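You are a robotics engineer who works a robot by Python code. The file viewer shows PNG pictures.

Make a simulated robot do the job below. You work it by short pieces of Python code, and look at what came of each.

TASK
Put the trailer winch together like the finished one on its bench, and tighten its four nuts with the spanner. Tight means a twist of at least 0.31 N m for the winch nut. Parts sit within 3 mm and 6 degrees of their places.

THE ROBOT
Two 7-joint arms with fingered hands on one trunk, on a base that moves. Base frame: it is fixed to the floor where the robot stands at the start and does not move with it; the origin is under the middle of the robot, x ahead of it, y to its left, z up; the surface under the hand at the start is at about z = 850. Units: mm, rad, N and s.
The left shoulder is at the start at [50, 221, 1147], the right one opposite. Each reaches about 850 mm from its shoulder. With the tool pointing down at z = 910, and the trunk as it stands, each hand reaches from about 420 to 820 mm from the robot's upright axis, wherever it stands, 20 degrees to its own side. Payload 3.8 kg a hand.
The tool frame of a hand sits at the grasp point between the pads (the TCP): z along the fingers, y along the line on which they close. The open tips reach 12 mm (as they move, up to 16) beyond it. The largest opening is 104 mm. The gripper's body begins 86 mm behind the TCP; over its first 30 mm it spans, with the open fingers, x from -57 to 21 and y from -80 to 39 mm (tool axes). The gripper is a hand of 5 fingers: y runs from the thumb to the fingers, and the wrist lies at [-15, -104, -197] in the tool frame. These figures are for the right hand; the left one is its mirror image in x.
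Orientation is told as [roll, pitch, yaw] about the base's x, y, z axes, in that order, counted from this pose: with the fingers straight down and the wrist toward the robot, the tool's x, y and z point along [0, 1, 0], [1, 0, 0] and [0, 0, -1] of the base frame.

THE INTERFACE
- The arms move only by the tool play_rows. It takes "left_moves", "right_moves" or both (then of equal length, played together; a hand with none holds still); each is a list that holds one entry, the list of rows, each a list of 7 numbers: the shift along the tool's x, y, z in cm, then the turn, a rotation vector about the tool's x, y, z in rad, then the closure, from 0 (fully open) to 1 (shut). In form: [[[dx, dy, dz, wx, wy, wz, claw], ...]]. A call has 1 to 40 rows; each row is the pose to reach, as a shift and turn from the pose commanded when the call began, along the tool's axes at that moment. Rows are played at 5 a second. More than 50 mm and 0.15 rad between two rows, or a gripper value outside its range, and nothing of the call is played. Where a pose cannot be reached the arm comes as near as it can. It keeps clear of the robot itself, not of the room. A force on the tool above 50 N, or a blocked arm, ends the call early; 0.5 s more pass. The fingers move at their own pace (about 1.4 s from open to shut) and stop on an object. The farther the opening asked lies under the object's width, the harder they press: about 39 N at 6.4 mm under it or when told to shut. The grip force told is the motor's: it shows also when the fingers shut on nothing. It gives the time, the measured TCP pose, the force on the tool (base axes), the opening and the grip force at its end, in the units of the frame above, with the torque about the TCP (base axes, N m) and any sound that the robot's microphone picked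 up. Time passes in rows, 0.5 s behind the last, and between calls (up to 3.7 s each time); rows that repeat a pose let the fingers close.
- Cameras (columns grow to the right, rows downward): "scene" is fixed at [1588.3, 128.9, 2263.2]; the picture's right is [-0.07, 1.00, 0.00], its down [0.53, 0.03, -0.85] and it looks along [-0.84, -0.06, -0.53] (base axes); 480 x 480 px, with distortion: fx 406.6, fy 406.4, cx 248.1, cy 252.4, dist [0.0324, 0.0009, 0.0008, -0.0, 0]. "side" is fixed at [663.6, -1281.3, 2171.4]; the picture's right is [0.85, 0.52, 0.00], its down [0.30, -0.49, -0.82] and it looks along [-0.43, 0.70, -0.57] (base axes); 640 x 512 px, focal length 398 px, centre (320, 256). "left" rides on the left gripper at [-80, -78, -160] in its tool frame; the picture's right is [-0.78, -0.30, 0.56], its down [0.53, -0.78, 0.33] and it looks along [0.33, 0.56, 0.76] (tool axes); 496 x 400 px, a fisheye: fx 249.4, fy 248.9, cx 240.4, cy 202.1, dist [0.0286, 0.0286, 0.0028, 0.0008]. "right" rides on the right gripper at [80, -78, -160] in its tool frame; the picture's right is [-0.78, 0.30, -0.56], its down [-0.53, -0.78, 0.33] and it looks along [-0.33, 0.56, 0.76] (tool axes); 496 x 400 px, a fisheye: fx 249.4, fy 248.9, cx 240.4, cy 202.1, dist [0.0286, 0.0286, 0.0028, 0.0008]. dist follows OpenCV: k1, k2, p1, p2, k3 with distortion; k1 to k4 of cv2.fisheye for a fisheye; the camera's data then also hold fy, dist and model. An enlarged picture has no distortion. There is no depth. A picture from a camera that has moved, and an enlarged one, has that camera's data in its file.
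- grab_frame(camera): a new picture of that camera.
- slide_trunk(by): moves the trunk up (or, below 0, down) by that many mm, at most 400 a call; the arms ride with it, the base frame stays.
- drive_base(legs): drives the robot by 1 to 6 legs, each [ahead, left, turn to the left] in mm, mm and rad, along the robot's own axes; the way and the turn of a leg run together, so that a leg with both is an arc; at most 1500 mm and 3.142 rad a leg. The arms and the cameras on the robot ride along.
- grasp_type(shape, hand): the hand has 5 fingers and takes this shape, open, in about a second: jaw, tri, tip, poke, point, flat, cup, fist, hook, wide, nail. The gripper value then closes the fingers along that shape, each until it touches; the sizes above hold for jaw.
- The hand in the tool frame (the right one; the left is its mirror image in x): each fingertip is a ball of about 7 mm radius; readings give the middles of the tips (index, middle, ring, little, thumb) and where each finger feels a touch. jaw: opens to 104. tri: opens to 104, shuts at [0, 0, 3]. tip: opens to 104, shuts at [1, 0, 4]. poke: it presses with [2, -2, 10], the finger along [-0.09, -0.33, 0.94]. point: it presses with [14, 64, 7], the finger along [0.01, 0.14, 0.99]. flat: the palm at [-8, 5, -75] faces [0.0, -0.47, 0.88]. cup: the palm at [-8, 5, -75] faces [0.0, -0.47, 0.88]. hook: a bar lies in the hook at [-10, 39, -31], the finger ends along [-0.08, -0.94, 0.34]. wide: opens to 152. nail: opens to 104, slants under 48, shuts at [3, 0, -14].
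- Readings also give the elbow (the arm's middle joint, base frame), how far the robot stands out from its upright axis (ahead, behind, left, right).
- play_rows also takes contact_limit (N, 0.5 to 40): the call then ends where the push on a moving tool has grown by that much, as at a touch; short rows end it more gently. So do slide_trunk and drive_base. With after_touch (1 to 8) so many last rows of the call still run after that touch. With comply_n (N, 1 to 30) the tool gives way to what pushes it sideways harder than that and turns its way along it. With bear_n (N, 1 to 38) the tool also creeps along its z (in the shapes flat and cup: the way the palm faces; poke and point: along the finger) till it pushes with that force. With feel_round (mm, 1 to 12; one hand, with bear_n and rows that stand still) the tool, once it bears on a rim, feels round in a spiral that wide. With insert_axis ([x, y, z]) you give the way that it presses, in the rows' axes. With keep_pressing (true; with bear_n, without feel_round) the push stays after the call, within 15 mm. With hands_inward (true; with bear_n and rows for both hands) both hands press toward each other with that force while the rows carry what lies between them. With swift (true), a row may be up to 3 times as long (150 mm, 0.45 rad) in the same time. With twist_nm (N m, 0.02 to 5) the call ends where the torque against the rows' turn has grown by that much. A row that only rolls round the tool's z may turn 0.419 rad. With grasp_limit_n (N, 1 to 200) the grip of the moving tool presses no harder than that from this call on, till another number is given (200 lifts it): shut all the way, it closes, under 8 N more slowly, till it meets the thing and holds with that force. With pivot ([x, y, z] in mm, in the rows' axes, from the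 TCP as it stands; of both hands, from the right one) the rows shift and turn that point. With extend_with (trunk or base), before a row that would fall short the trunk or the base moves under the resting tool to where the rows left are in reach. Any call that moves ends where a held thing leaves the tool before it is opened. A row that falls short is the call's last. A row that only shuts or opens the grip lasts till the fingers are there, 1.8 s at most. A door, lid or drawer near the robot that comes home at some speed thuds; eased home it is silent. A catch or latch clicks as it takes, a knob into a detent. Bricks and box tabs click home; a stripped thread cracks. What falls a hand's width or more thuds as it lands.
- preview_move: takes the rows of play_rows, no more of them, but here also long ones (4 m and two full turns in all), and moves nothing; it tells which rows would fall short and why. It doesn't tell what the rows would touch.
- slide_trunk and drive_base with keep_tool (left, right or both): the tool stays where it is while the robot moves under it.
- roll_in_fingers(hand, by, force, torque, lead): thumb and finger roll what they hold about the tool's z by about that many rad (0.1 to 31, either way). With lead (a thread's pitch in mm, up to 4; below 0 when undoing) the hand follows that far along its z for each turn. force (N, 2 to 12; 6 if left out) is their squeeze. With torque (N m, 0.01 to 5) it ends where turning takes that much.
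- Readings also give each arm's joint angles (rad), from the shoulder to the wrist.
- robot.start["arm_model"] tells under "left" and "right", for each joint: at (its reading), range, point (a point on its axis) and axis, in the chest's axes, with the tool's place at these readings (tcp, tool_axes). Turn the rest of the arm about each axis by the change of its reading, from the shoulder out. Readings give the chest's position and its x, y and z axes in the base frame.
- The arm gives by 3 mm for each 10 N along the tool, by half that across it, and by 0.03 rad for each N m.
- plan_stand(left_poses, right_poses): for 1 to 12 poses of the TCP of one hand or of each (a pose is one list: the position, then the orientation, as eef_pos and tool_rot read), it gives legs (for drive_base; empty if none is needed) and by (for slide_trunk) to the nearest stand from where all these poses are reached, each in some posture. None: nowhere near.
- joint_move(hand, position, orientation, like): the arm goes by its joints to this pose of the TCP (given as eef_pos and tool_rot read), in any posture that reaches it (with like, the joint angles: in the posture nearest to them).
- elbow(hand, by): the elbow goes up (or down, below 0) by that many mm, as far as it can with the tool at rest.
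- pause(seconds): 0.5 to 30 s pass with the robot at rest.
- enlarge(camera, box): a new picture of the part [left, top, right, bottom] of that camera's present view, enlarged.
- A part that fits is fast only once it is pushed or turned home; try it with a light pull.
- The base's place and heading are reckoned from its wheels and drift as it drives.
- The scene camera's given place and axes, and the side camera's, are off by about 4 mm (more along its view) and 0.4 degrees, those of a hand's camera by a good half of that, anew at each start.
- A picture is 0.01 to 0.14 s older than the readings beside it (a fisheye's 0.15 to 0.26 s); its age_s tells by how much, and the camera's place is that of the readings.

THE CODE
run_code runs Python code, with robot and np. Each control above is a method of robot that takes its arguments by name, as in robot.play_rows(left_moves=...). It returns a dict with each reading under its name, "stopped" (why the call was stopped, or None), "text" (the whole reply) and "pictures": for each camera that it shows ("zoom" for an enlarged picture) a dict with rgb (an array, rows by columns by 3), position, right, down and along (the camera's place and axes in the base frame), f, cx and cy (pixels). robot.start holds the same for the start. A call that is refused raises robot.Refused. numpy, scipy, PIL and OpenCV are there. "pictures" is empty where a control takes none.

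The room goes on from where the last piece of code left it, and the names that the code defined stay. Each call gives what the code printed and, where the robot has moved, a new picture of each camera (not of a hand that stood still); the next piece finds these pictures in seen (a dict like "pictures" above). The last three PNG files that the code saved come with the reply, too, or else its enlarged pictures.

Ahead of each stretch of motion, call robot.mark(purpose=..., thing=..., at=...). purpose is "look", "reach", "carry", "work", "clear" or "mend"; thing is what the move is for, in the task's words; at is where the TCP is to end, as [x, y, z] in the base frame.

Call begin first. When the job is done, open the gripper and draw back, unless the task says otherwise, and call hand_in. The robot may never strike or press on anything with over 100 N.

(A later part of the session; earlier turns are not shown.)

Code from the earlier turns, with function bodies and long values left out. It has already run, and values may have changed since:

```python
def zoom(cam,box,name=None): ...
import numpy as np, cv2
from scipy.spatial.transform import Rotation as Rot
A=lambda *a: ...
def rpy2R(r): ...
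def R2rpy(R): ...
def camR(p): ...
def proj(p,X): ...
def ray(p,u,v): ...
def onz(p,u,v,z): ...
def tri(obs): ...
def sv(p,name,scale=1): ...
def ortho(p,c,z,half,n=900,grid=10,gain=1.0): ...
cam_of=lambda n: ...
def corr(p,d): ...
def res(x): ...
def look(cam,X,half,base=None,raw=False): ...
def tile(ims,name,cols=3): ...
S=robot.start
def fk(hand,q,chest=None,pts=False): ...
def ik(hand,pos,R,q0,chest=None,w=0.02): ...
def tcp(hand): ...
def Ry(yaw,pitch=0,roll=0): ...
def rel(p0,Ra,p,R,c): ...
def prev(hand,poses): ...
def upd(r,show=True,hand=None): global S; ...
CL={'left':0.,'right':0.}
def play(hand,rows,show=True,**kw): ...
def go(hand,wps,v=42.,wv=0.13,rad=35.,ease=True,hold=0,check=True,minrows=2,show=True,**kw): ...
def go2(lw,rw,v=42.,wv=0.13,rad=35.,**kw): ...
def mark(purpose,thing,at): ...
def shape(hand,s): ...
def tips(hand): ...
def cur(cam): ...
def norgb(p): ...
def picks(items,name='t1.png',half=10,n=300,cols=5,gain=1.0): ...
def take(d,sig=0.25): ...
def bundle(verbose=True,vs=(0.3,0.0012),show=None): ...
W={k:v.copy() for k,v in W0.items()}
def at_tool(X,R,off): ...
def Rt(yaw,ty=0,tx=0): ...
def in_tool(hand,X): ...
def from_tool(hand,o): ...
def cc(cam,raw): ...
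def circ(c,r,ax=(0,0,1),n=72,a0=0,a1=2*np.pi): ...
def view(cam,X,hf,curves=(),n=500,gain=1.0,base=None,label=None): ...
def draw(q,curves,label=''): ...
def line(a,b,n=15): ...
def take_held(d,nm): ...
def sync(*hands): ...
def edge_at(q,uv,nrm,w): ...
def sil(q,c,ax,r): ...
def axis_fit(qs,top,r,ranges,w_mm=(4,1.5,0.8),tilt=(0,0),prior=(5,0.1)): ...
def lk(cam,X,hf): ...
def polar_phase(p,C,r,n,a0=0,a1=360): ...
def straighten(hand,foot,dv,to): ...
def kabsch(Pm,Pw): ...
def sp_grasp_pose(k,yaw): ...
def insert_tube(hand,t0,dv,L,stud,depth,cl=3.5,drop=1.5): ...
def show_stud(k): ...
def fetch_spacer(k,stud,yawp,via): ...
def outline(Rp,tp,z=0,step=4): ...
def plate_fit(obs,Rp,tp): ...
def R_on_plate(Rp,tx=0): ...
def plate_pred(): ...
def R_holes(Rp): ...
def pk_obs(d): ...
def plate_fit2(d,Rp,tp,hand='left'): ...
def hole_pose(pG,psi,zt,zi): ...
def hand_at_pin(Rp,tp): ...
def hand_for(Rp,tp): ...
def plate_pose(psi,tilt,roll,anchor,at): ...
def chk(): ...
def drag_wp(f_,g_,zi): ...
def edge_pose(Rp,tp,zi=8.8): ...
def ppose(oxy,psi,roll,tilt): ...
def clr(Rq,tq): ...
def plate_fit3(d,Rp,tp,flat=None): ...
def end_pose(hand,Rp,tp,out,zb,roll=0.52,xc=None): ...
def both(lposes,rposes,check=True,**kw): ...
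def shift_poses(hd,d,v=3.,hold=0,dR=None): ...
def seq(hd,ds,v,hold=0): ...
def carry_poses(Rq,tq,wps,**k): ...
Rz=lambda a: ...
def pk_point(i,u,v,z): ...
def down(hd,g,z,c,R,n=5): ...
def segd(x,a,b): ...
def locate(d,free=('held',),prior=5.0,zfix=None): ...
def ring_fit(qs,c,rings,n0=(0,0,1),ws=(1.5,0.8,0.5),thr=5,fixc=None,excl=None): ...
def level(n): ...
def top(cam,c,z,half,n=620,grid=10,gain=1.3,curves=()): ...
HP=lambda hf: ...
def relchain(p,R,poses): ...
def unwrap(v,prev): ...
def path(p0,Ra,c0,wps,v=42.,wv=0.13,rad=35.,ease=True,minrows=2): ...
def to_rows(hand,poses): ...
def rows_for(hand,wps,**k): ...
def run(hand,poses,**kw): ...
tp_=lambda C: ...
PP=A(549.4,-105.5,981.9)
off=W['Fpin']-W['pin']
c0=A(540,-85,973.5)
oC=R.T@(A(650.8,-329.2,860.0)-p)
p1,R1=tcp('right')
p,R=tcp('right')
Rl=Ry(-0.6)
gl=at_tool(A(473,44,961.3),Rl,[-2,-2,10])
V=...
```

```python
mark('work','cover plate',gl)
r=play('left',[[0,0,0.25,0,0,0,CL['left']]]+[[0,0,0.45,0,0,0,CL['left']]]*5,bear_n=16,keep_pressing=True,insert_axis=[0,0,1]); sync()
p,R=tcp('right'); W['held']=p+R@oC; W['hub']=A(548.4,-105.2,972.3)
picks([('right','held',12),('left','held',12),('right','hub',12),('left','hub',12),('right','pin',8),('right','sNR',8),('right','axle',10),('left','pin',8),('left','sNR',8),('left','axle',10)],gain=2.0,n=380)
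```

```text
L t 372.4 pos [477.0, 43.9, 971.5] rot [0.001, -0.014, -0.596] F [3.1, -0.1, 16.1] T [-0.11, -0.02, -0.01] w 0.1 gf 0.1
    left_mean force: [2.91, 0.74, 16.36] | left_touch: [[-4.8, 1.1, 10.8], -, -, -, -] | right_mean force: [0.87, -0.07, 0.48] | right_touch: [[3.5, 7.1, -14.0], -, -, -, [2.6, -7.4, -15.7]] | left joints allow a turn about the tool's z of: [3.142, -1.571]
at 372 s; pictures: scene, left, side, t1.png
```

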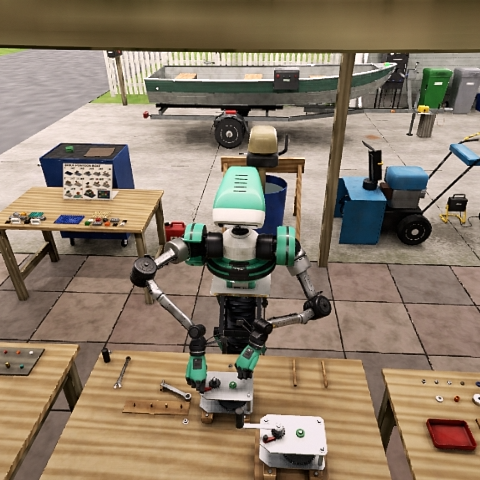

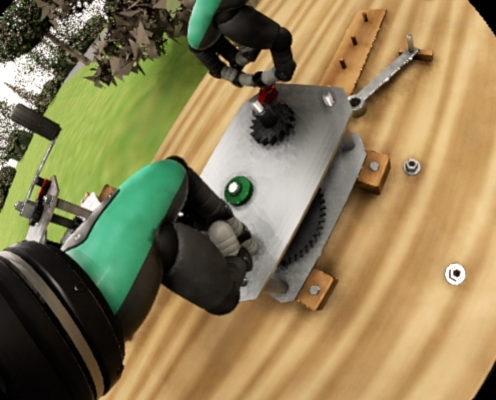

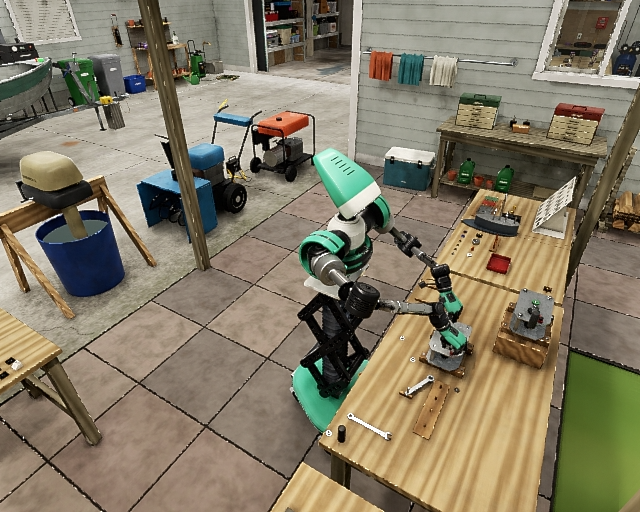

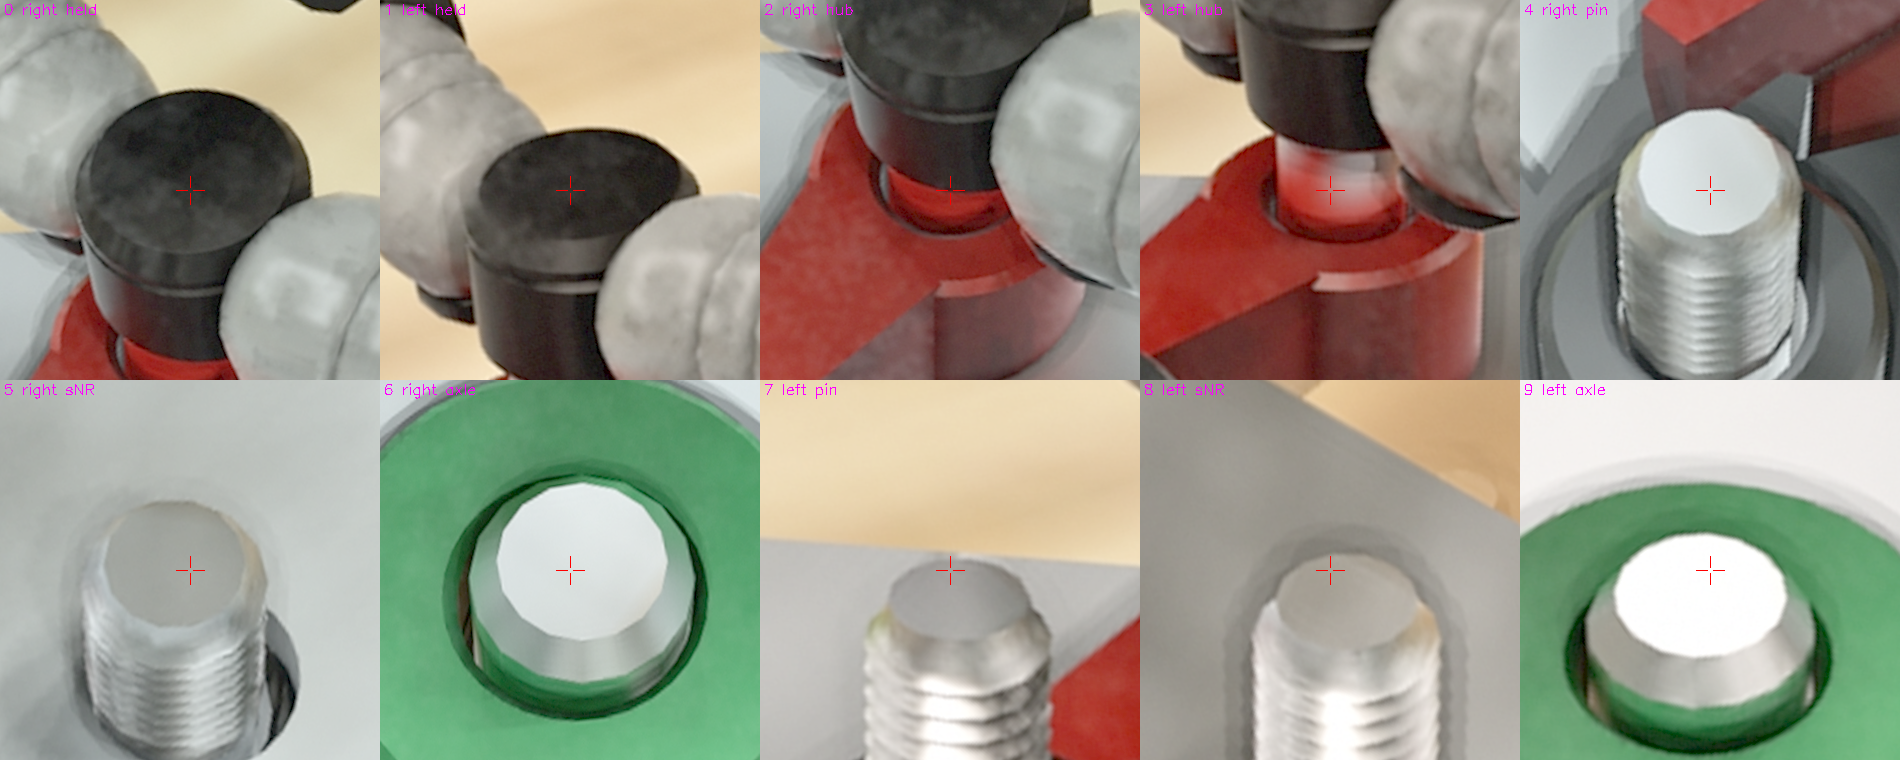

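```python
locate({0:(192,172),1:(580,183),2:(947,172),3:(1338,198),4:(1709,172),5:(175,564),6:(582,561),7:(959,600),8:(1349,601),9:(1700,595)},free=('held','hub'))
H=W['held']
V=[view(c,H-[0,0,8],16,[],n=560,gain=2.2) for c in ('right','left')]
CR=[(6.2,0,'all'),(7.35,11,'near')]
H,nH,ims=ring_fit([v[1] for v in V],H,CR,n0=(0,0.1),fixc=0.5,ws=(0.8,0.5,0.3),thr=2)
for im,v in zip(ims,V):
    for u in proj(v[1],np.vstack([circ(W['hub'],5.1,n=30),circ(W['hub']+[0,0,8.6],4,n=30)])): cv2.circle(im,(int(u[0]),int(u[1])),1,(0,255,0),-1)
tile(ims,'t1.png',3); print('bottom',H-11*nH,W['hub'])
```

```text
left view [-0.6  -0.78  0.93] [-1.71  1.2   1.61]
right view [-0.49  0.16 -0.44] [0.83 0.12 1.5 ]
res(sigma) [0.1 0.1 0.  0.  0.5 0.3 0.1 0.5 0.1 0.4]
held [ 546.99 -105.17  993.42] moved [-1.44  0.8   3.02]
hub [ 548.3  -105.18  973.41] moved [-0.1   0.02  1.11]
centre [ 547.19 -105.25  993.37] axis [0.007, 0.098, 0.995] median res 0.08
bottom [ 547.11 -106.33  982.43] [ 548.3  -105.18  973.41]
at 372 s; pictures: t1.png
```

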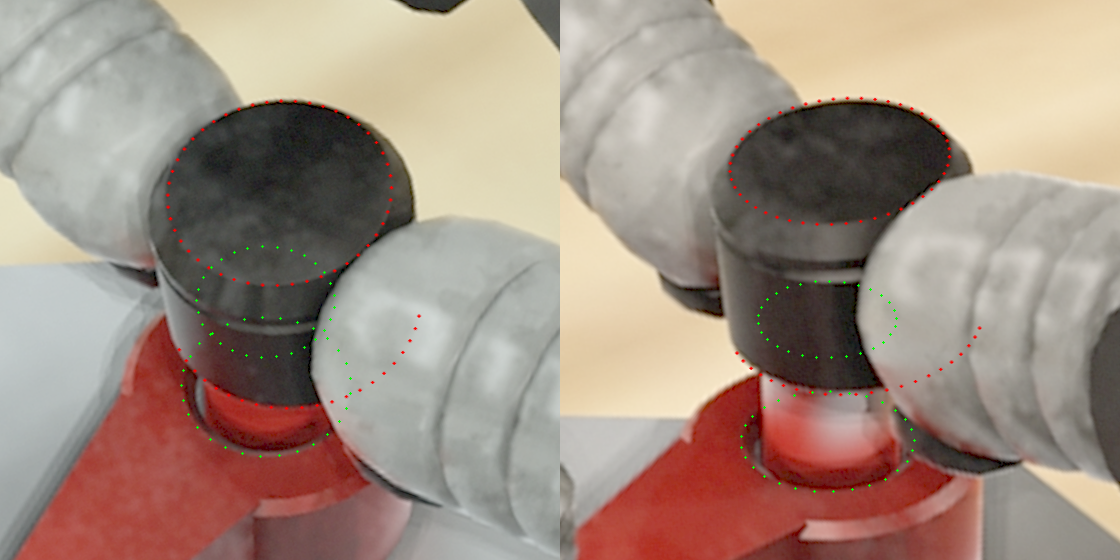

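```python
p,R=tcp('right'); oC=R.T@(H-p); R2=level(nH)@R; T0=A(548.35,-105.2,993.6)
mark('work','black cap',at_tool(T0-[0,0,9],R2,oC))
ps=path(p,R,CL['right'],[(at_tool(T0,R2,oC),R2,CL['right'])],v=2,wv=0.05,ease=False)
ps+=path(ps[-1][0],R2,CL['right'],[(at_tool(T0-[0,0,12.5],R2,oC),R2,CL['right'])],v=2,ease=False); ps+=[ps[-1]]
r=run('right',ps,contact_limit=10); sync('right'); print(S['left_wrist_force'])
p1,R1=tcp('right'); print('top now',p1+R1@oC)
V=[view(c,W['hub']+[0,0,8],16,[circ(W['hub']+[0,0,12],6.2)],n=560,gain=2.2) for c in ('right','left')]
tile([v[0] for v in V],'t1.png',3)
```

```text
R t 374.7 pos [550.4, -105.0, 965.3] rot [0.094, -0.019, 0.099] F [-0.3, -1.7, 5.8] T [0.0, 0.02, 0.02] w 10.3 gf 8.9
    left_touch: [[-4.9, 2.1, 9.7], -, -, -, -] | right_touch: [[2.9, 7.2, -14.9], -, -, -, [1.3, -7.9, -13.2]] | right joints allow a turn about the tool's z of: [2.269, -0.349]
[0.9, 2.1, 15.9]
top now [ 547.86 -104.33  985.87]
at 375 s; pictures: scene, right, side, t1.png
```

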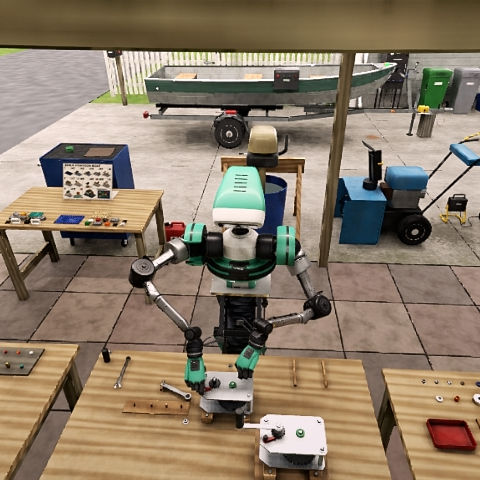

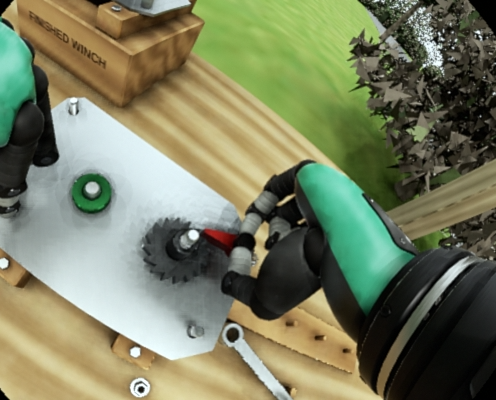

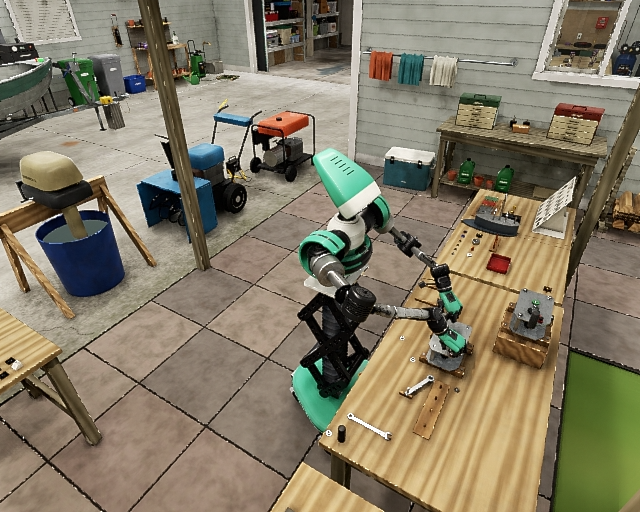

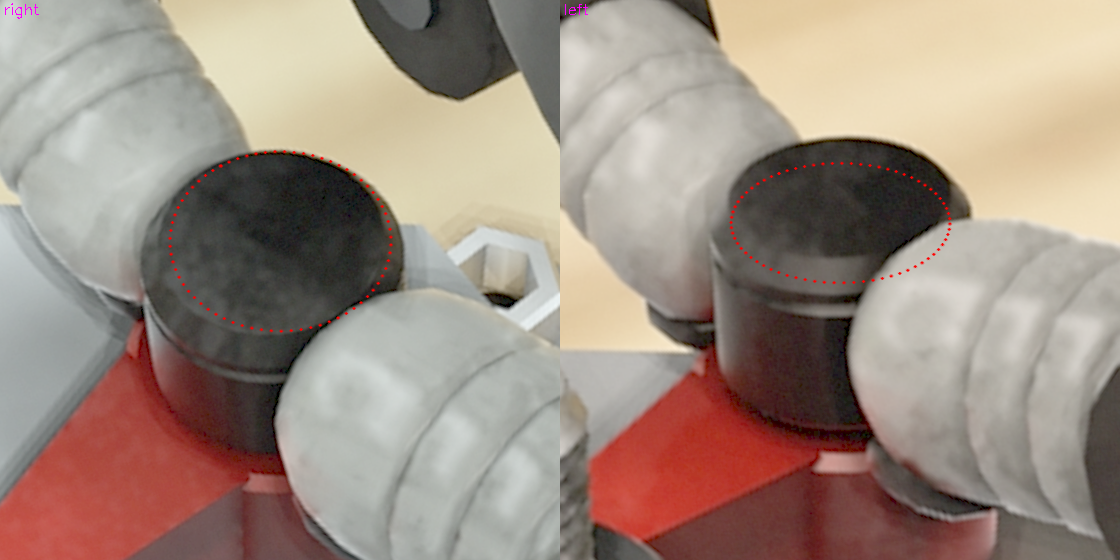

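```python
p,R=tcp('right')
r=go('right',[(p+[0,-0.3,-4],R,None)],v=1.5,hold=2,contact_limit=6); sync('right'); print(S['left_wrist_force'])
p1,R1=tcp('right'); print('top now',p1+R1@oC)
V=[view(c,W['hub']+[0,0,8],16,[circ(W['hub']+[0,0,12],6.2)],n=560,gain=2.2) for c in ('right','left')]
V+=[view('left',W['Fcap']-[0,0,4],16,[],n=560,gain=2.2)]
tile([v[0] for v in V],'t1.png',3)
```

```text
R t 376.6 pos [550.1, -104.6, 965.4] rot [0.094, -0.025, 0.1] F [0.3, -2.6, 9.7] T [0.02, 0.06, -0.04] w 11.0 gf 9.1
    left_mean force: [-0.2, 3.13, 16.95] | left_touch: [[-5.1, 3.8, 11.4], -, -, -, -] | right_mean force: [0.24, -2.46, 10.66] | right_touch: [[3.7, 6.9, -14.4], -, -, -, [0.8, -7.7, -13.3]] | right joints allow a turn about the tool's z of: [2.269, -0.349]
[0.3, 2.4, 17.5]
top now [ 547.49 -103.58  985.17]
at 377 s; pictures: scene, side, t1.png
```

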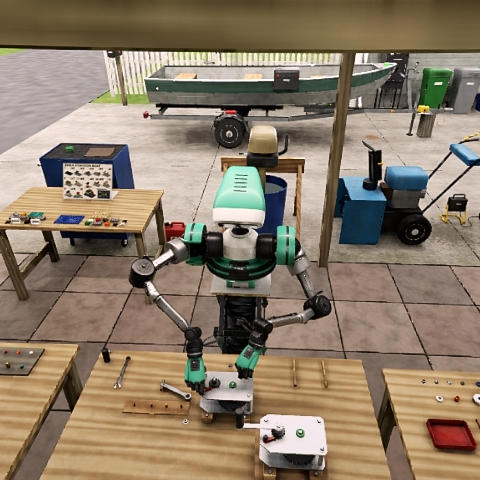

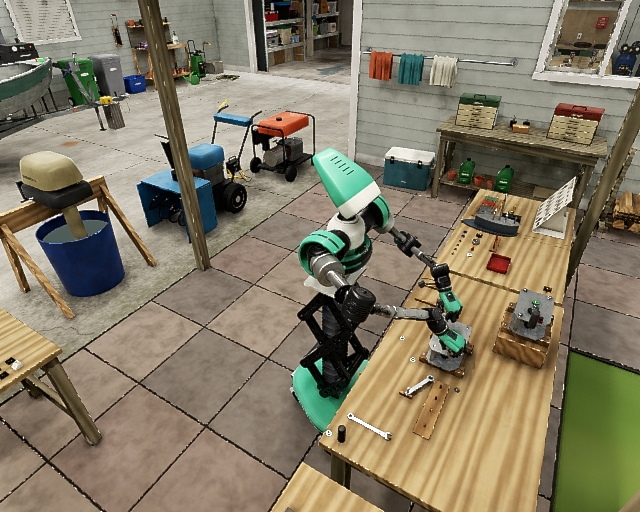

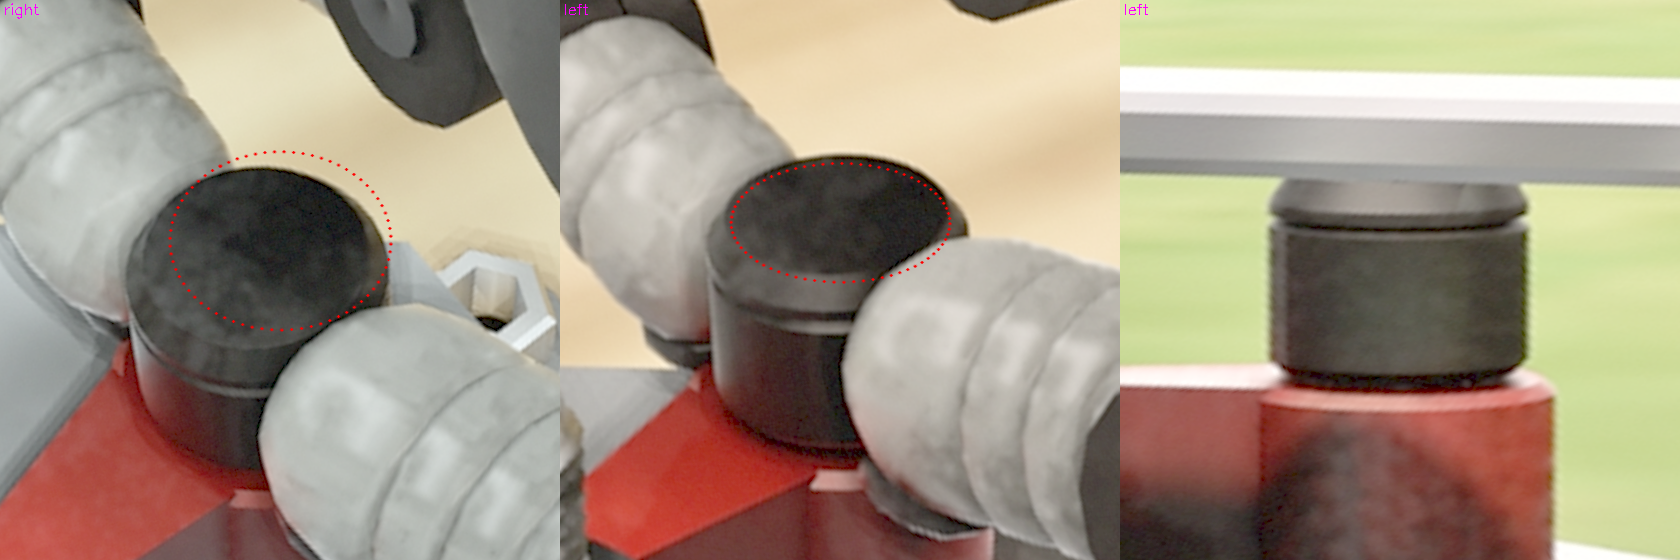

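```python
Ck=W['crank']; Cp=W['crankpin']; M=(Ck+Cp)/2; M[2]=868
ims=[top('scene',M,868.6,85,n=620),top('side',M,868.6,85,n=620),top('left',M,868.6,85,n=620),view('side',Ck-[0,0,8],30,[A([Ck])],n=620,gain=1.2)[0],view('side',Cp-[0,0,20],35,[A([Cp])],n=620,gain=1.2)[0],view('scene',Cp-[0,0,20],35,[A([Cp])],n=620,gain=1.2)[0]]
tile(ims,'t1.png',3)
Fm=W['Fpin']+[0,-60,-11]
ims=[top('scene',Fm,1093.5,85,n=620),view('left',Fm+[0,0,15],85,[],n=620)[0],view('scene',W['grip']-[0,0,30],45,[A([W['grip']])],n=620,gain=2)[0]]
tile(ims,'t2.png',3)
```

```text
at 377 s; pictures: t1.png, t2.png
```

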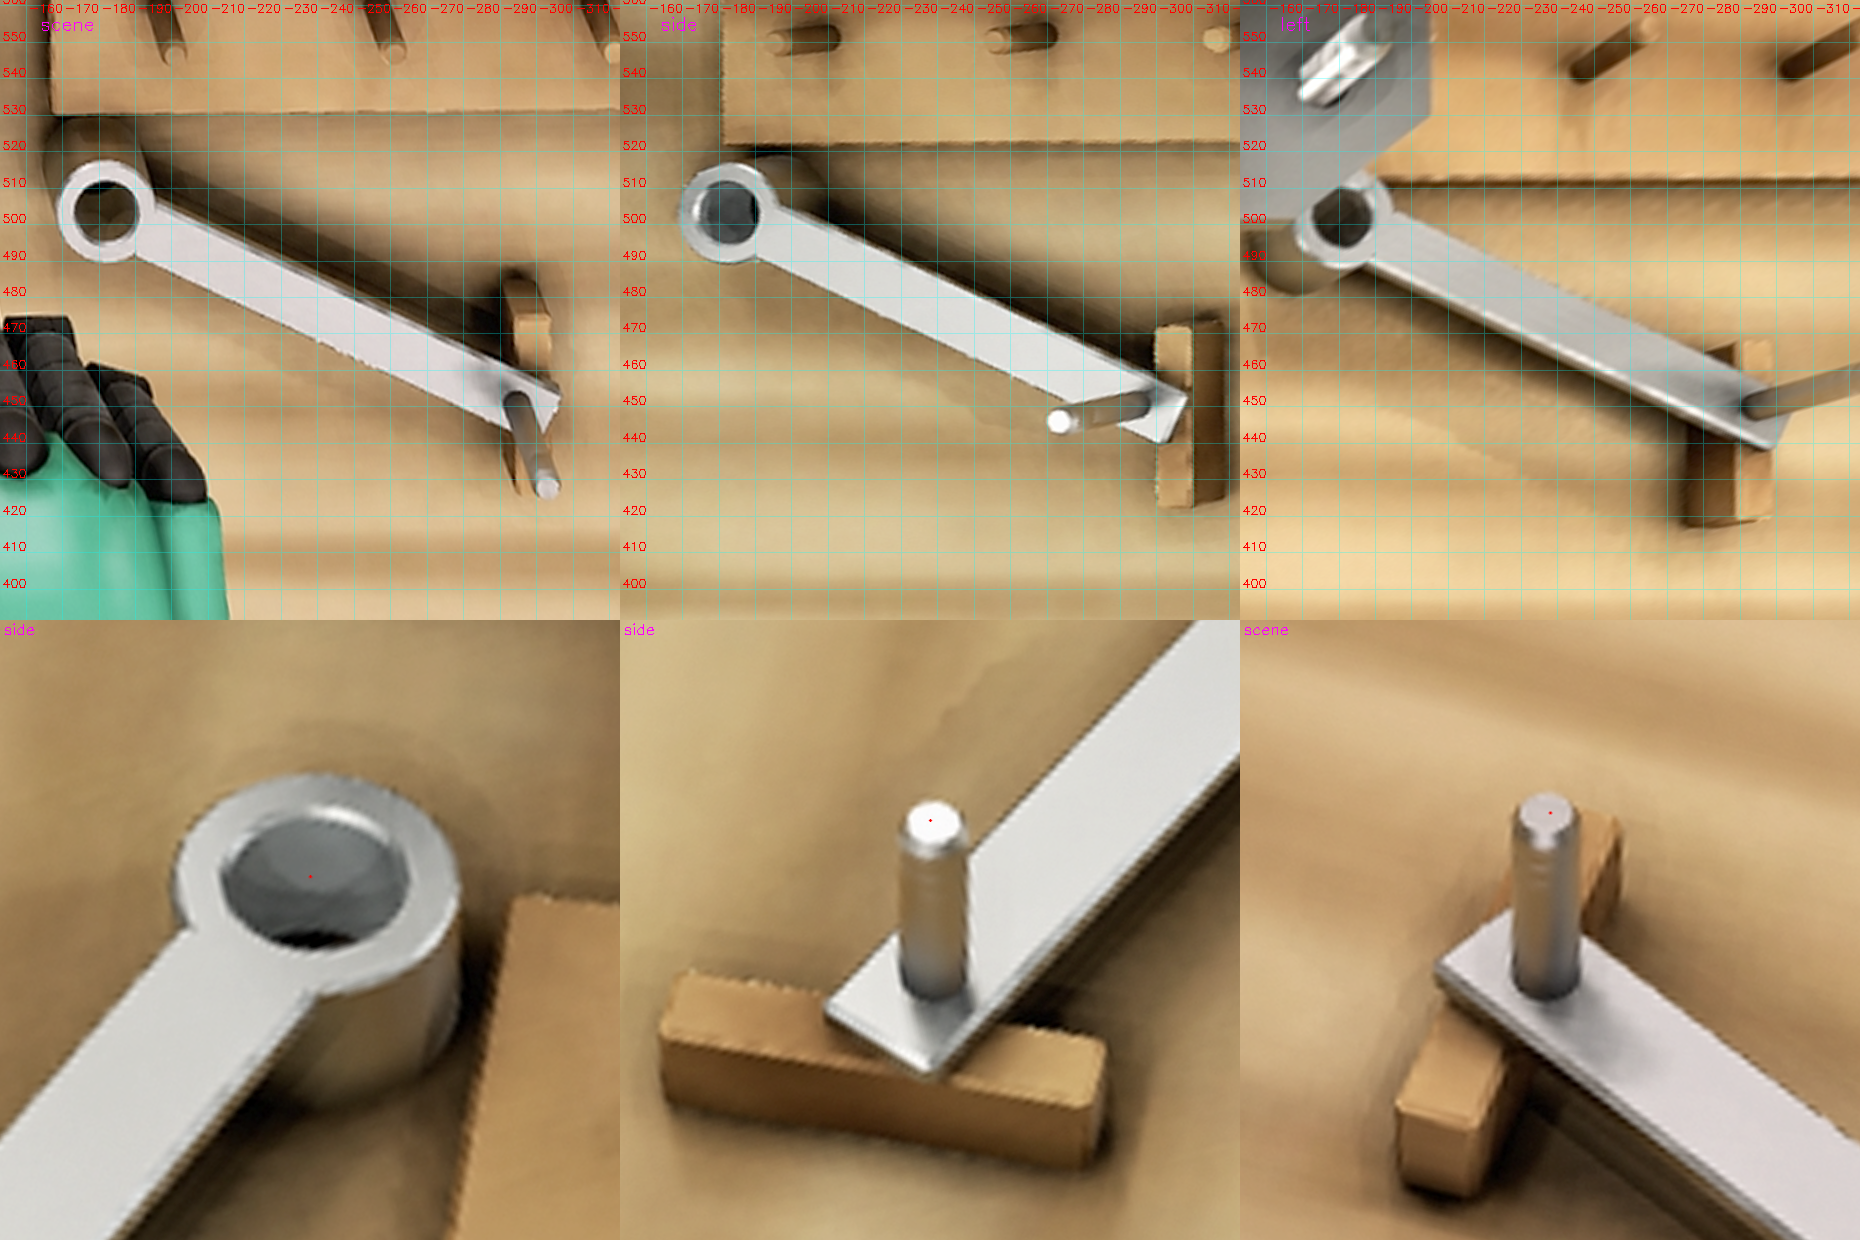

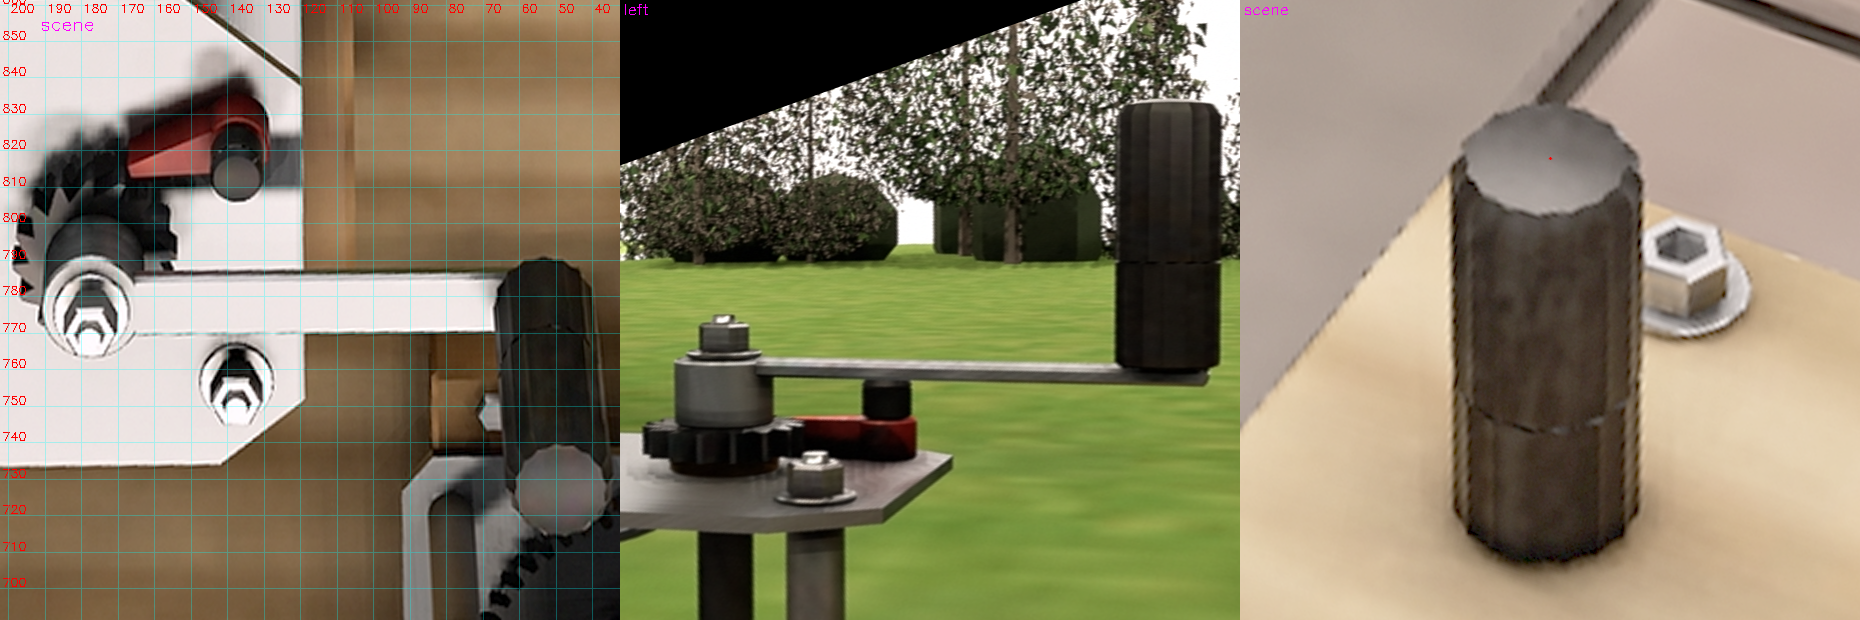

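```python
X=W['FsNR']-[0,0,7]
im,q=view('left',X,15,[],n=620,gain=1.0); print(q['along'])
ims=[im,view('left',W['Fpin']-[0,0,7],15,[],n=620)[0],view('left',W['nutB']-[0,0,4],15,[A([W['nutB']])],n=620)[0],
top('left',W['nutA'],860,15,n=620,grid=5),top('scene',W['nutC']+[-20,10,0],858,70,n=620),top('scene',W['nutB']+[20,10,0],860,70,n=620)]
tile(ims,'t1.png',3)
```

```text
[ 0.94  0.29 -0.17]
at 377 s; pictures: t1.png
```

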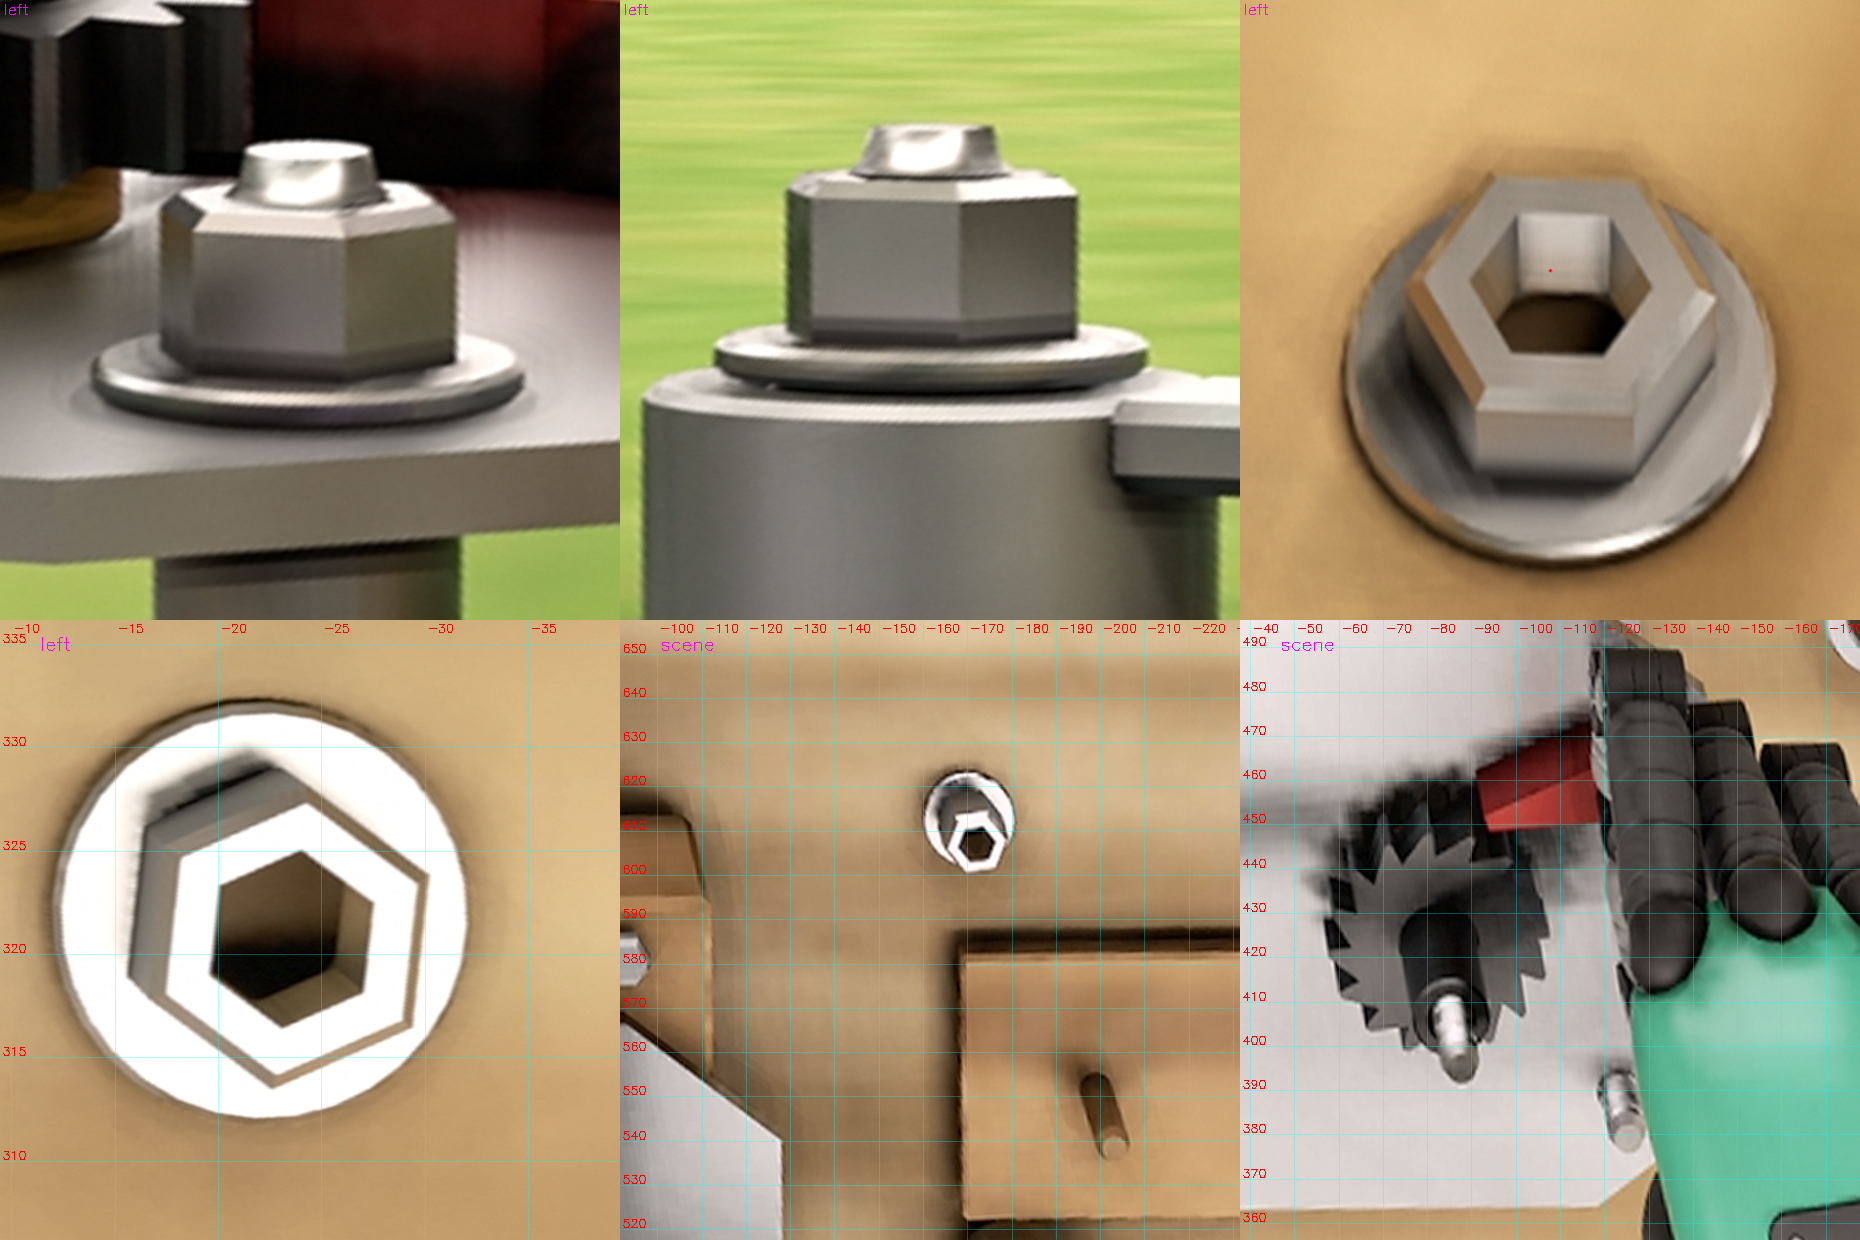

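```python
p,R=tcp('right'); c=1-24/104
mark('clear','black cap',p+[0,0,30])
r=run('right',[(p+[0,0,4],R,1-14/104),(p+[0,0,6],R,c),(p+[0,0,7.5],R,c),(p+[0,0,17],R,c),(p+[0,0,28],R,c)]); sync()
V=[view(c_,W['hub']+[0,0,8],16,[circ(W['hub']+[0,0,12],6.2)],n=460,gain=2.2) for c_ in ('right','left')]
V+=[view('side',W['hub']+[0,0,8],16,[],n=460,gain=2.2),view('side',W['Fcap']-[0,0,4],16,[],n=460,gain=2.2)]
tile([v[0] for v in V],'t2.png',4)
pl,Rl=tcp('left'); pr,Rr=tcp('right')
RA=Ry(-0.627); gA=at_tool(A(320.9,-24,0),RA,[-2.6,-0.8,0]); gA[2]=890
RC=Rt(-0.5)@Rot.from_rotvec([0,0.25,0]).as_matrix(); print('tool z',RC[:,2])
gC=at_tool(A(607.7,-171.5,905),RC,[2.8,-0.8,-14.5])
mark('reach','nut',gA-[0,0,47])
la=path(pl,Rl,CL['left'],[(pl+[0,0,32],Rl,CL['left']),(A(380,10,990),RA,CL['left']),(gA+[0,0,25],RA,CL['left']),(gA,RA,CL['left'])],v=32,rad=[16,40,15])
ra=path(pr,Rr,c,[(A(590,-160,992),Ry(-0.15,0,0.2),c),(gC+[0,-6,35],RC,c),(gC,RC,c)],v=24,wv=0.1,rad=[25,20])
r=both(la,ra)
shape('left','nail'); sync()
ims=[top('left',A(320.9,-24,0),859.4,16,n=480,grid=5),top('right',A(607.7,-171.5,0),859.4,16,n=480,grid=5),top('scene',c0,973.5,32,n=480,grid=5,gain=1.5,curves=[circ(W['hub'],9),circ(W['pin'],23)]),view('side',A(570,-140,950),130,[],n=480)[0]]
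tile(ims,'t1.png',4)
```

```text
R t 378.8 pos [552.2, -105.8, 985.2] rot [0.093, -0.018, 0.101] F [0.0, 0.5, 0.6] T [0.02, 0.02, 0.01] w 24.7 gf 0.0
    left_touch: [[-5.9, 1.2, 10.4], -, -, -, -] | right joints allow a turn about the tool's z of: [2.269, -0.349]
tool z [ 0.12  0.22 -0.97]
L t 382.0 pos [319.5, -21.0, 882.0] rot [-0.002, 0.018, -0.629] F [0.2, -0.7, 0.1] T [-0.02, -0.06, 0.0] w 0.1 gf 0.1
R t 382.0 pos [607.9, -171.0, 891.3] rot [0.249, 0.0, -0.501] F [0.3, 0.3, -0.2] T [-0.01, 0.03, 0.01] w 24.7 gf 0.1
    left joints allow a turn about the tool's z of: [3.84, -1.571] | right joints allow a turn about the tool's z of: [1.222, -1.92]
left nail [[-0.7, 57.8, 1.6], [9.3, -4.0, -46.4], [24.8, -6.7, -55.5], [36.8, -7.8, -62.4], [0.0, -56.2, 3.3]] 92.2
at 384 s; pictures: scene, right, left, side, t2.png, t1.png
```

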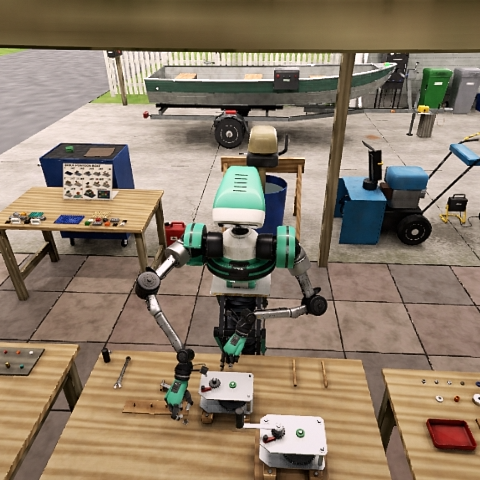

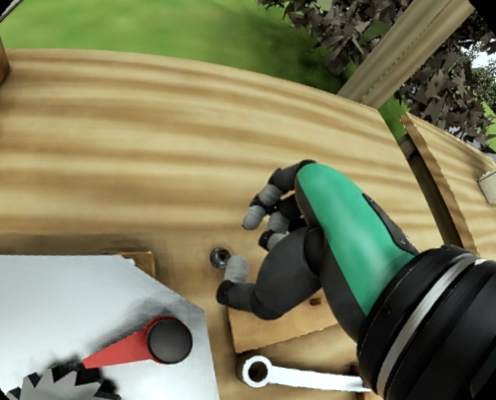

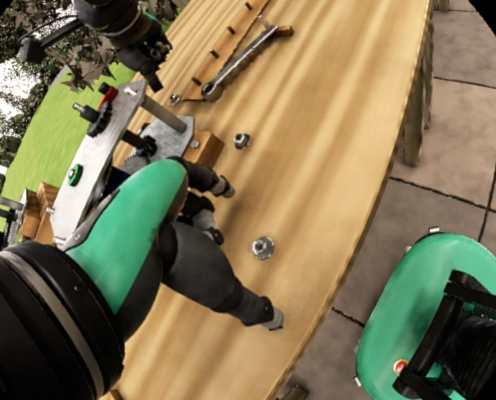

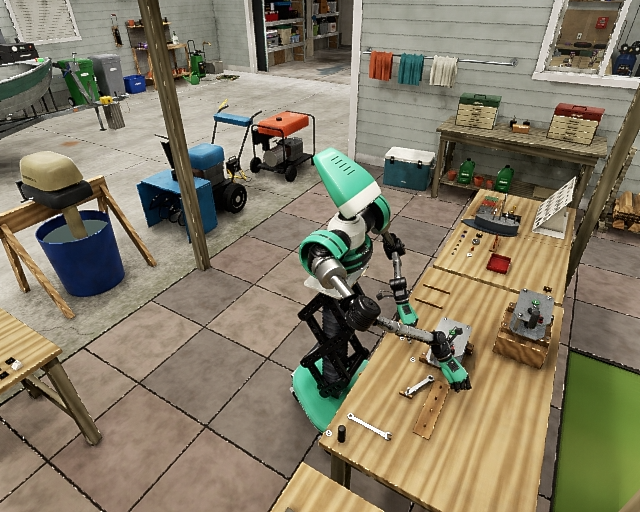

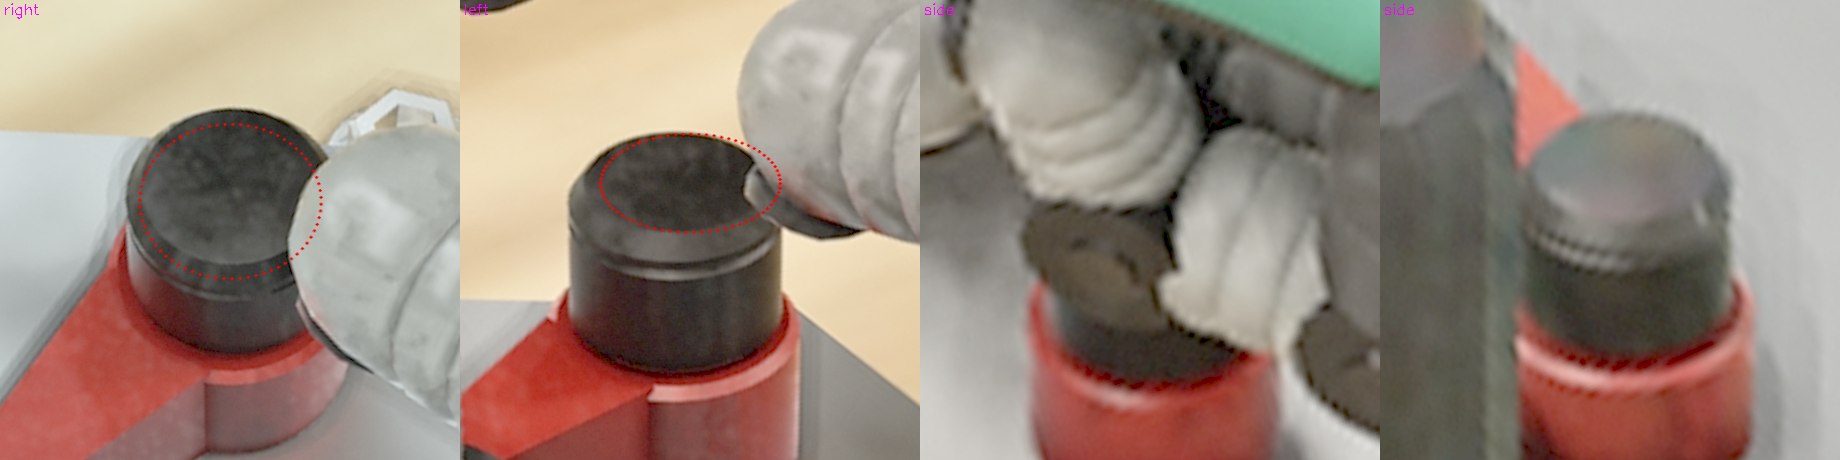

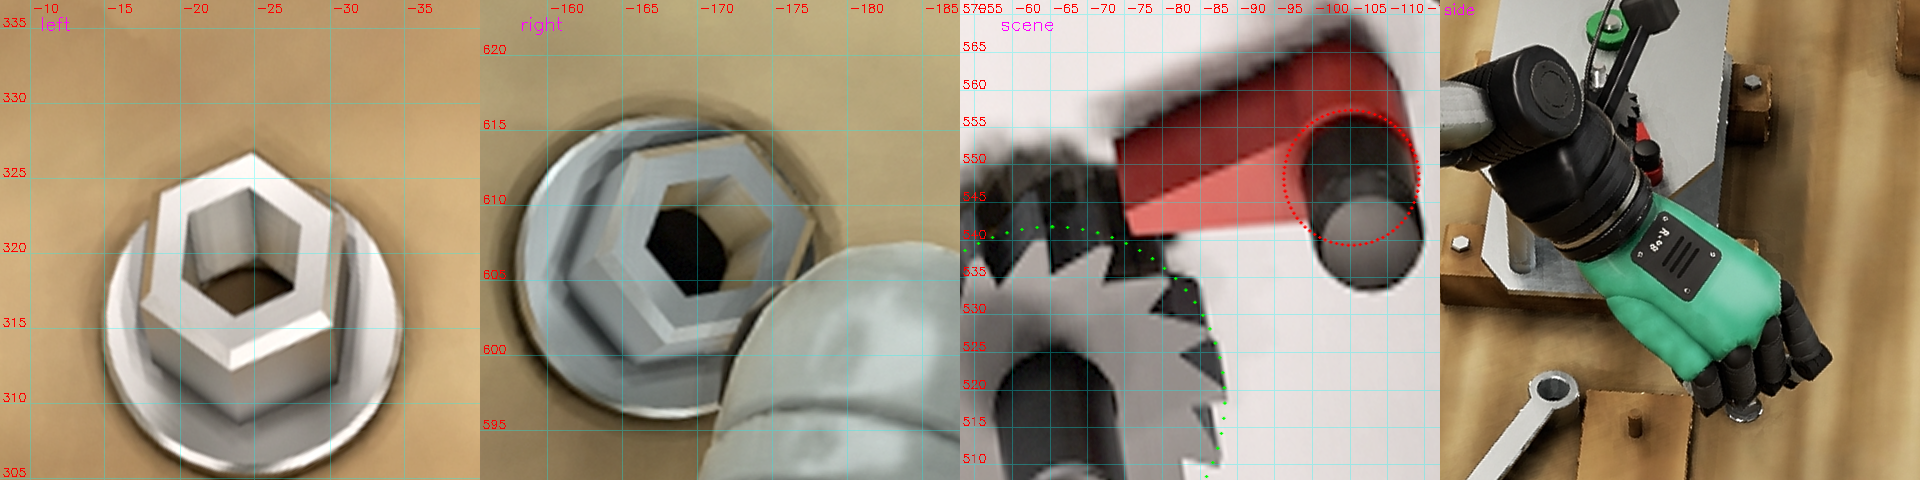

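```python
N=A(320.0,-24.2,859.4); c=1-25/104
g=at_tool(N,RA,[-2.6,-0.9,0]); p,R=tcp('left')
ps=[(A(*(p+(g-p)*min(1,2*k))[:2],p[2]+(858-p[2])*k),RA,c) for k in (0.1,0.3,0.55,0.8,0.95,1.0)]
r=run('left',ps); sync('left'); print(tips('left')[[0,4]],S['left_fingertips'][0],S['left_fingertips'][4])
im0=top('left',N,859.4,20,n=480,grid=5,curves=[tips('left')[[0,4]]])
p,R=tcp('left'); g=at_tool(N,R,[-2.6,-0.9,0]); g[2]=841
r=go('left',[(A(g[0],g[1],853),R,None),(g,R,None)],v=4.5,rad=1,contact_limit=3); sync('left'); print(tips('left')[[0,4]])
r=play('left',[[0,0,0,0,0,0,1.0]]*4,grasp_limit_n=5,bear_n=3); sync('left'); print(S['left_fingertips'],tips('left')[[0,4]])
T=tips('left')
ims=[im0,top('left',N,859.4,20,n=480,grid=5,curves=[T[[0,4]]]),view('left',N-[0,0,4],20,[T],n=480,gain=1.2)[0],view('side',N-[0,0,4],20,[T],n=480,gain=1.2)[0]]
tile(ims,'t1.png',4)
```

```text
L t 387.4 pos [321.6, -23.4, 858.5] rot [0.003, 0.0, -0.627] F [0.2, -0.4, 0.3] T [0.0, 0.01, 0.01] w 27.9 gf 0.1
    left joints allow a turn about the tool's z of: [3.84, -1.571]
[[337.07 -36.54 872.45]
 [302.49 -11.32 873.3 ]] [-1.9, 20.2, -14.0] [-1.8, -22.6, -14.9]
L t 388.8 pos [322.5, -22.1, 843.4] rot [0.003, -0.003, -0.628] F [0.7, 1.0, 2.1] T [-0.02, -0.01, 0.05] w 26.3 gf 0.1
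    left_touch: [[-5.8, 14.4, -7.0], -, -, -, [-2.1, -20.9, -7.2]] | left joints allow a turn about the tool's z of: [3.84, -1.396]
[[336.29 -35.37 857.75]
 [305.01 -12.4  858.21]]
L t 390.1 pos [322.2, -22.1, 843.7] rot [0.001, -0.003, -0.628] F [1.7, -0.3, 4.5] T [-0.04, -0.03, 0.01] w 15.8 gf 4.4
    left_mean force: [0.69, -0.12, 3.19] | left_touch: [[-3.8, 11.1, -6.7], -, -, -, [-1.2, -11.0, -7.1]] | right_mean force: [-0.06, -0.11, -0.37] | left joints allow a turn about the tool's z of: [3.84, -1.396]
[[-3.2, 15.9, -14.4], [8.8, -4.5, -52.0], [24.9, -6.3, -59.4], [35.5, -8.4, -65.3], [-3.1, -15.3, -14.3]] [[333.85 -34.05 857.83]
 [308.67 -15.64 857.61]]
at 390 s; pictures: scene, left, side, t1.png
```

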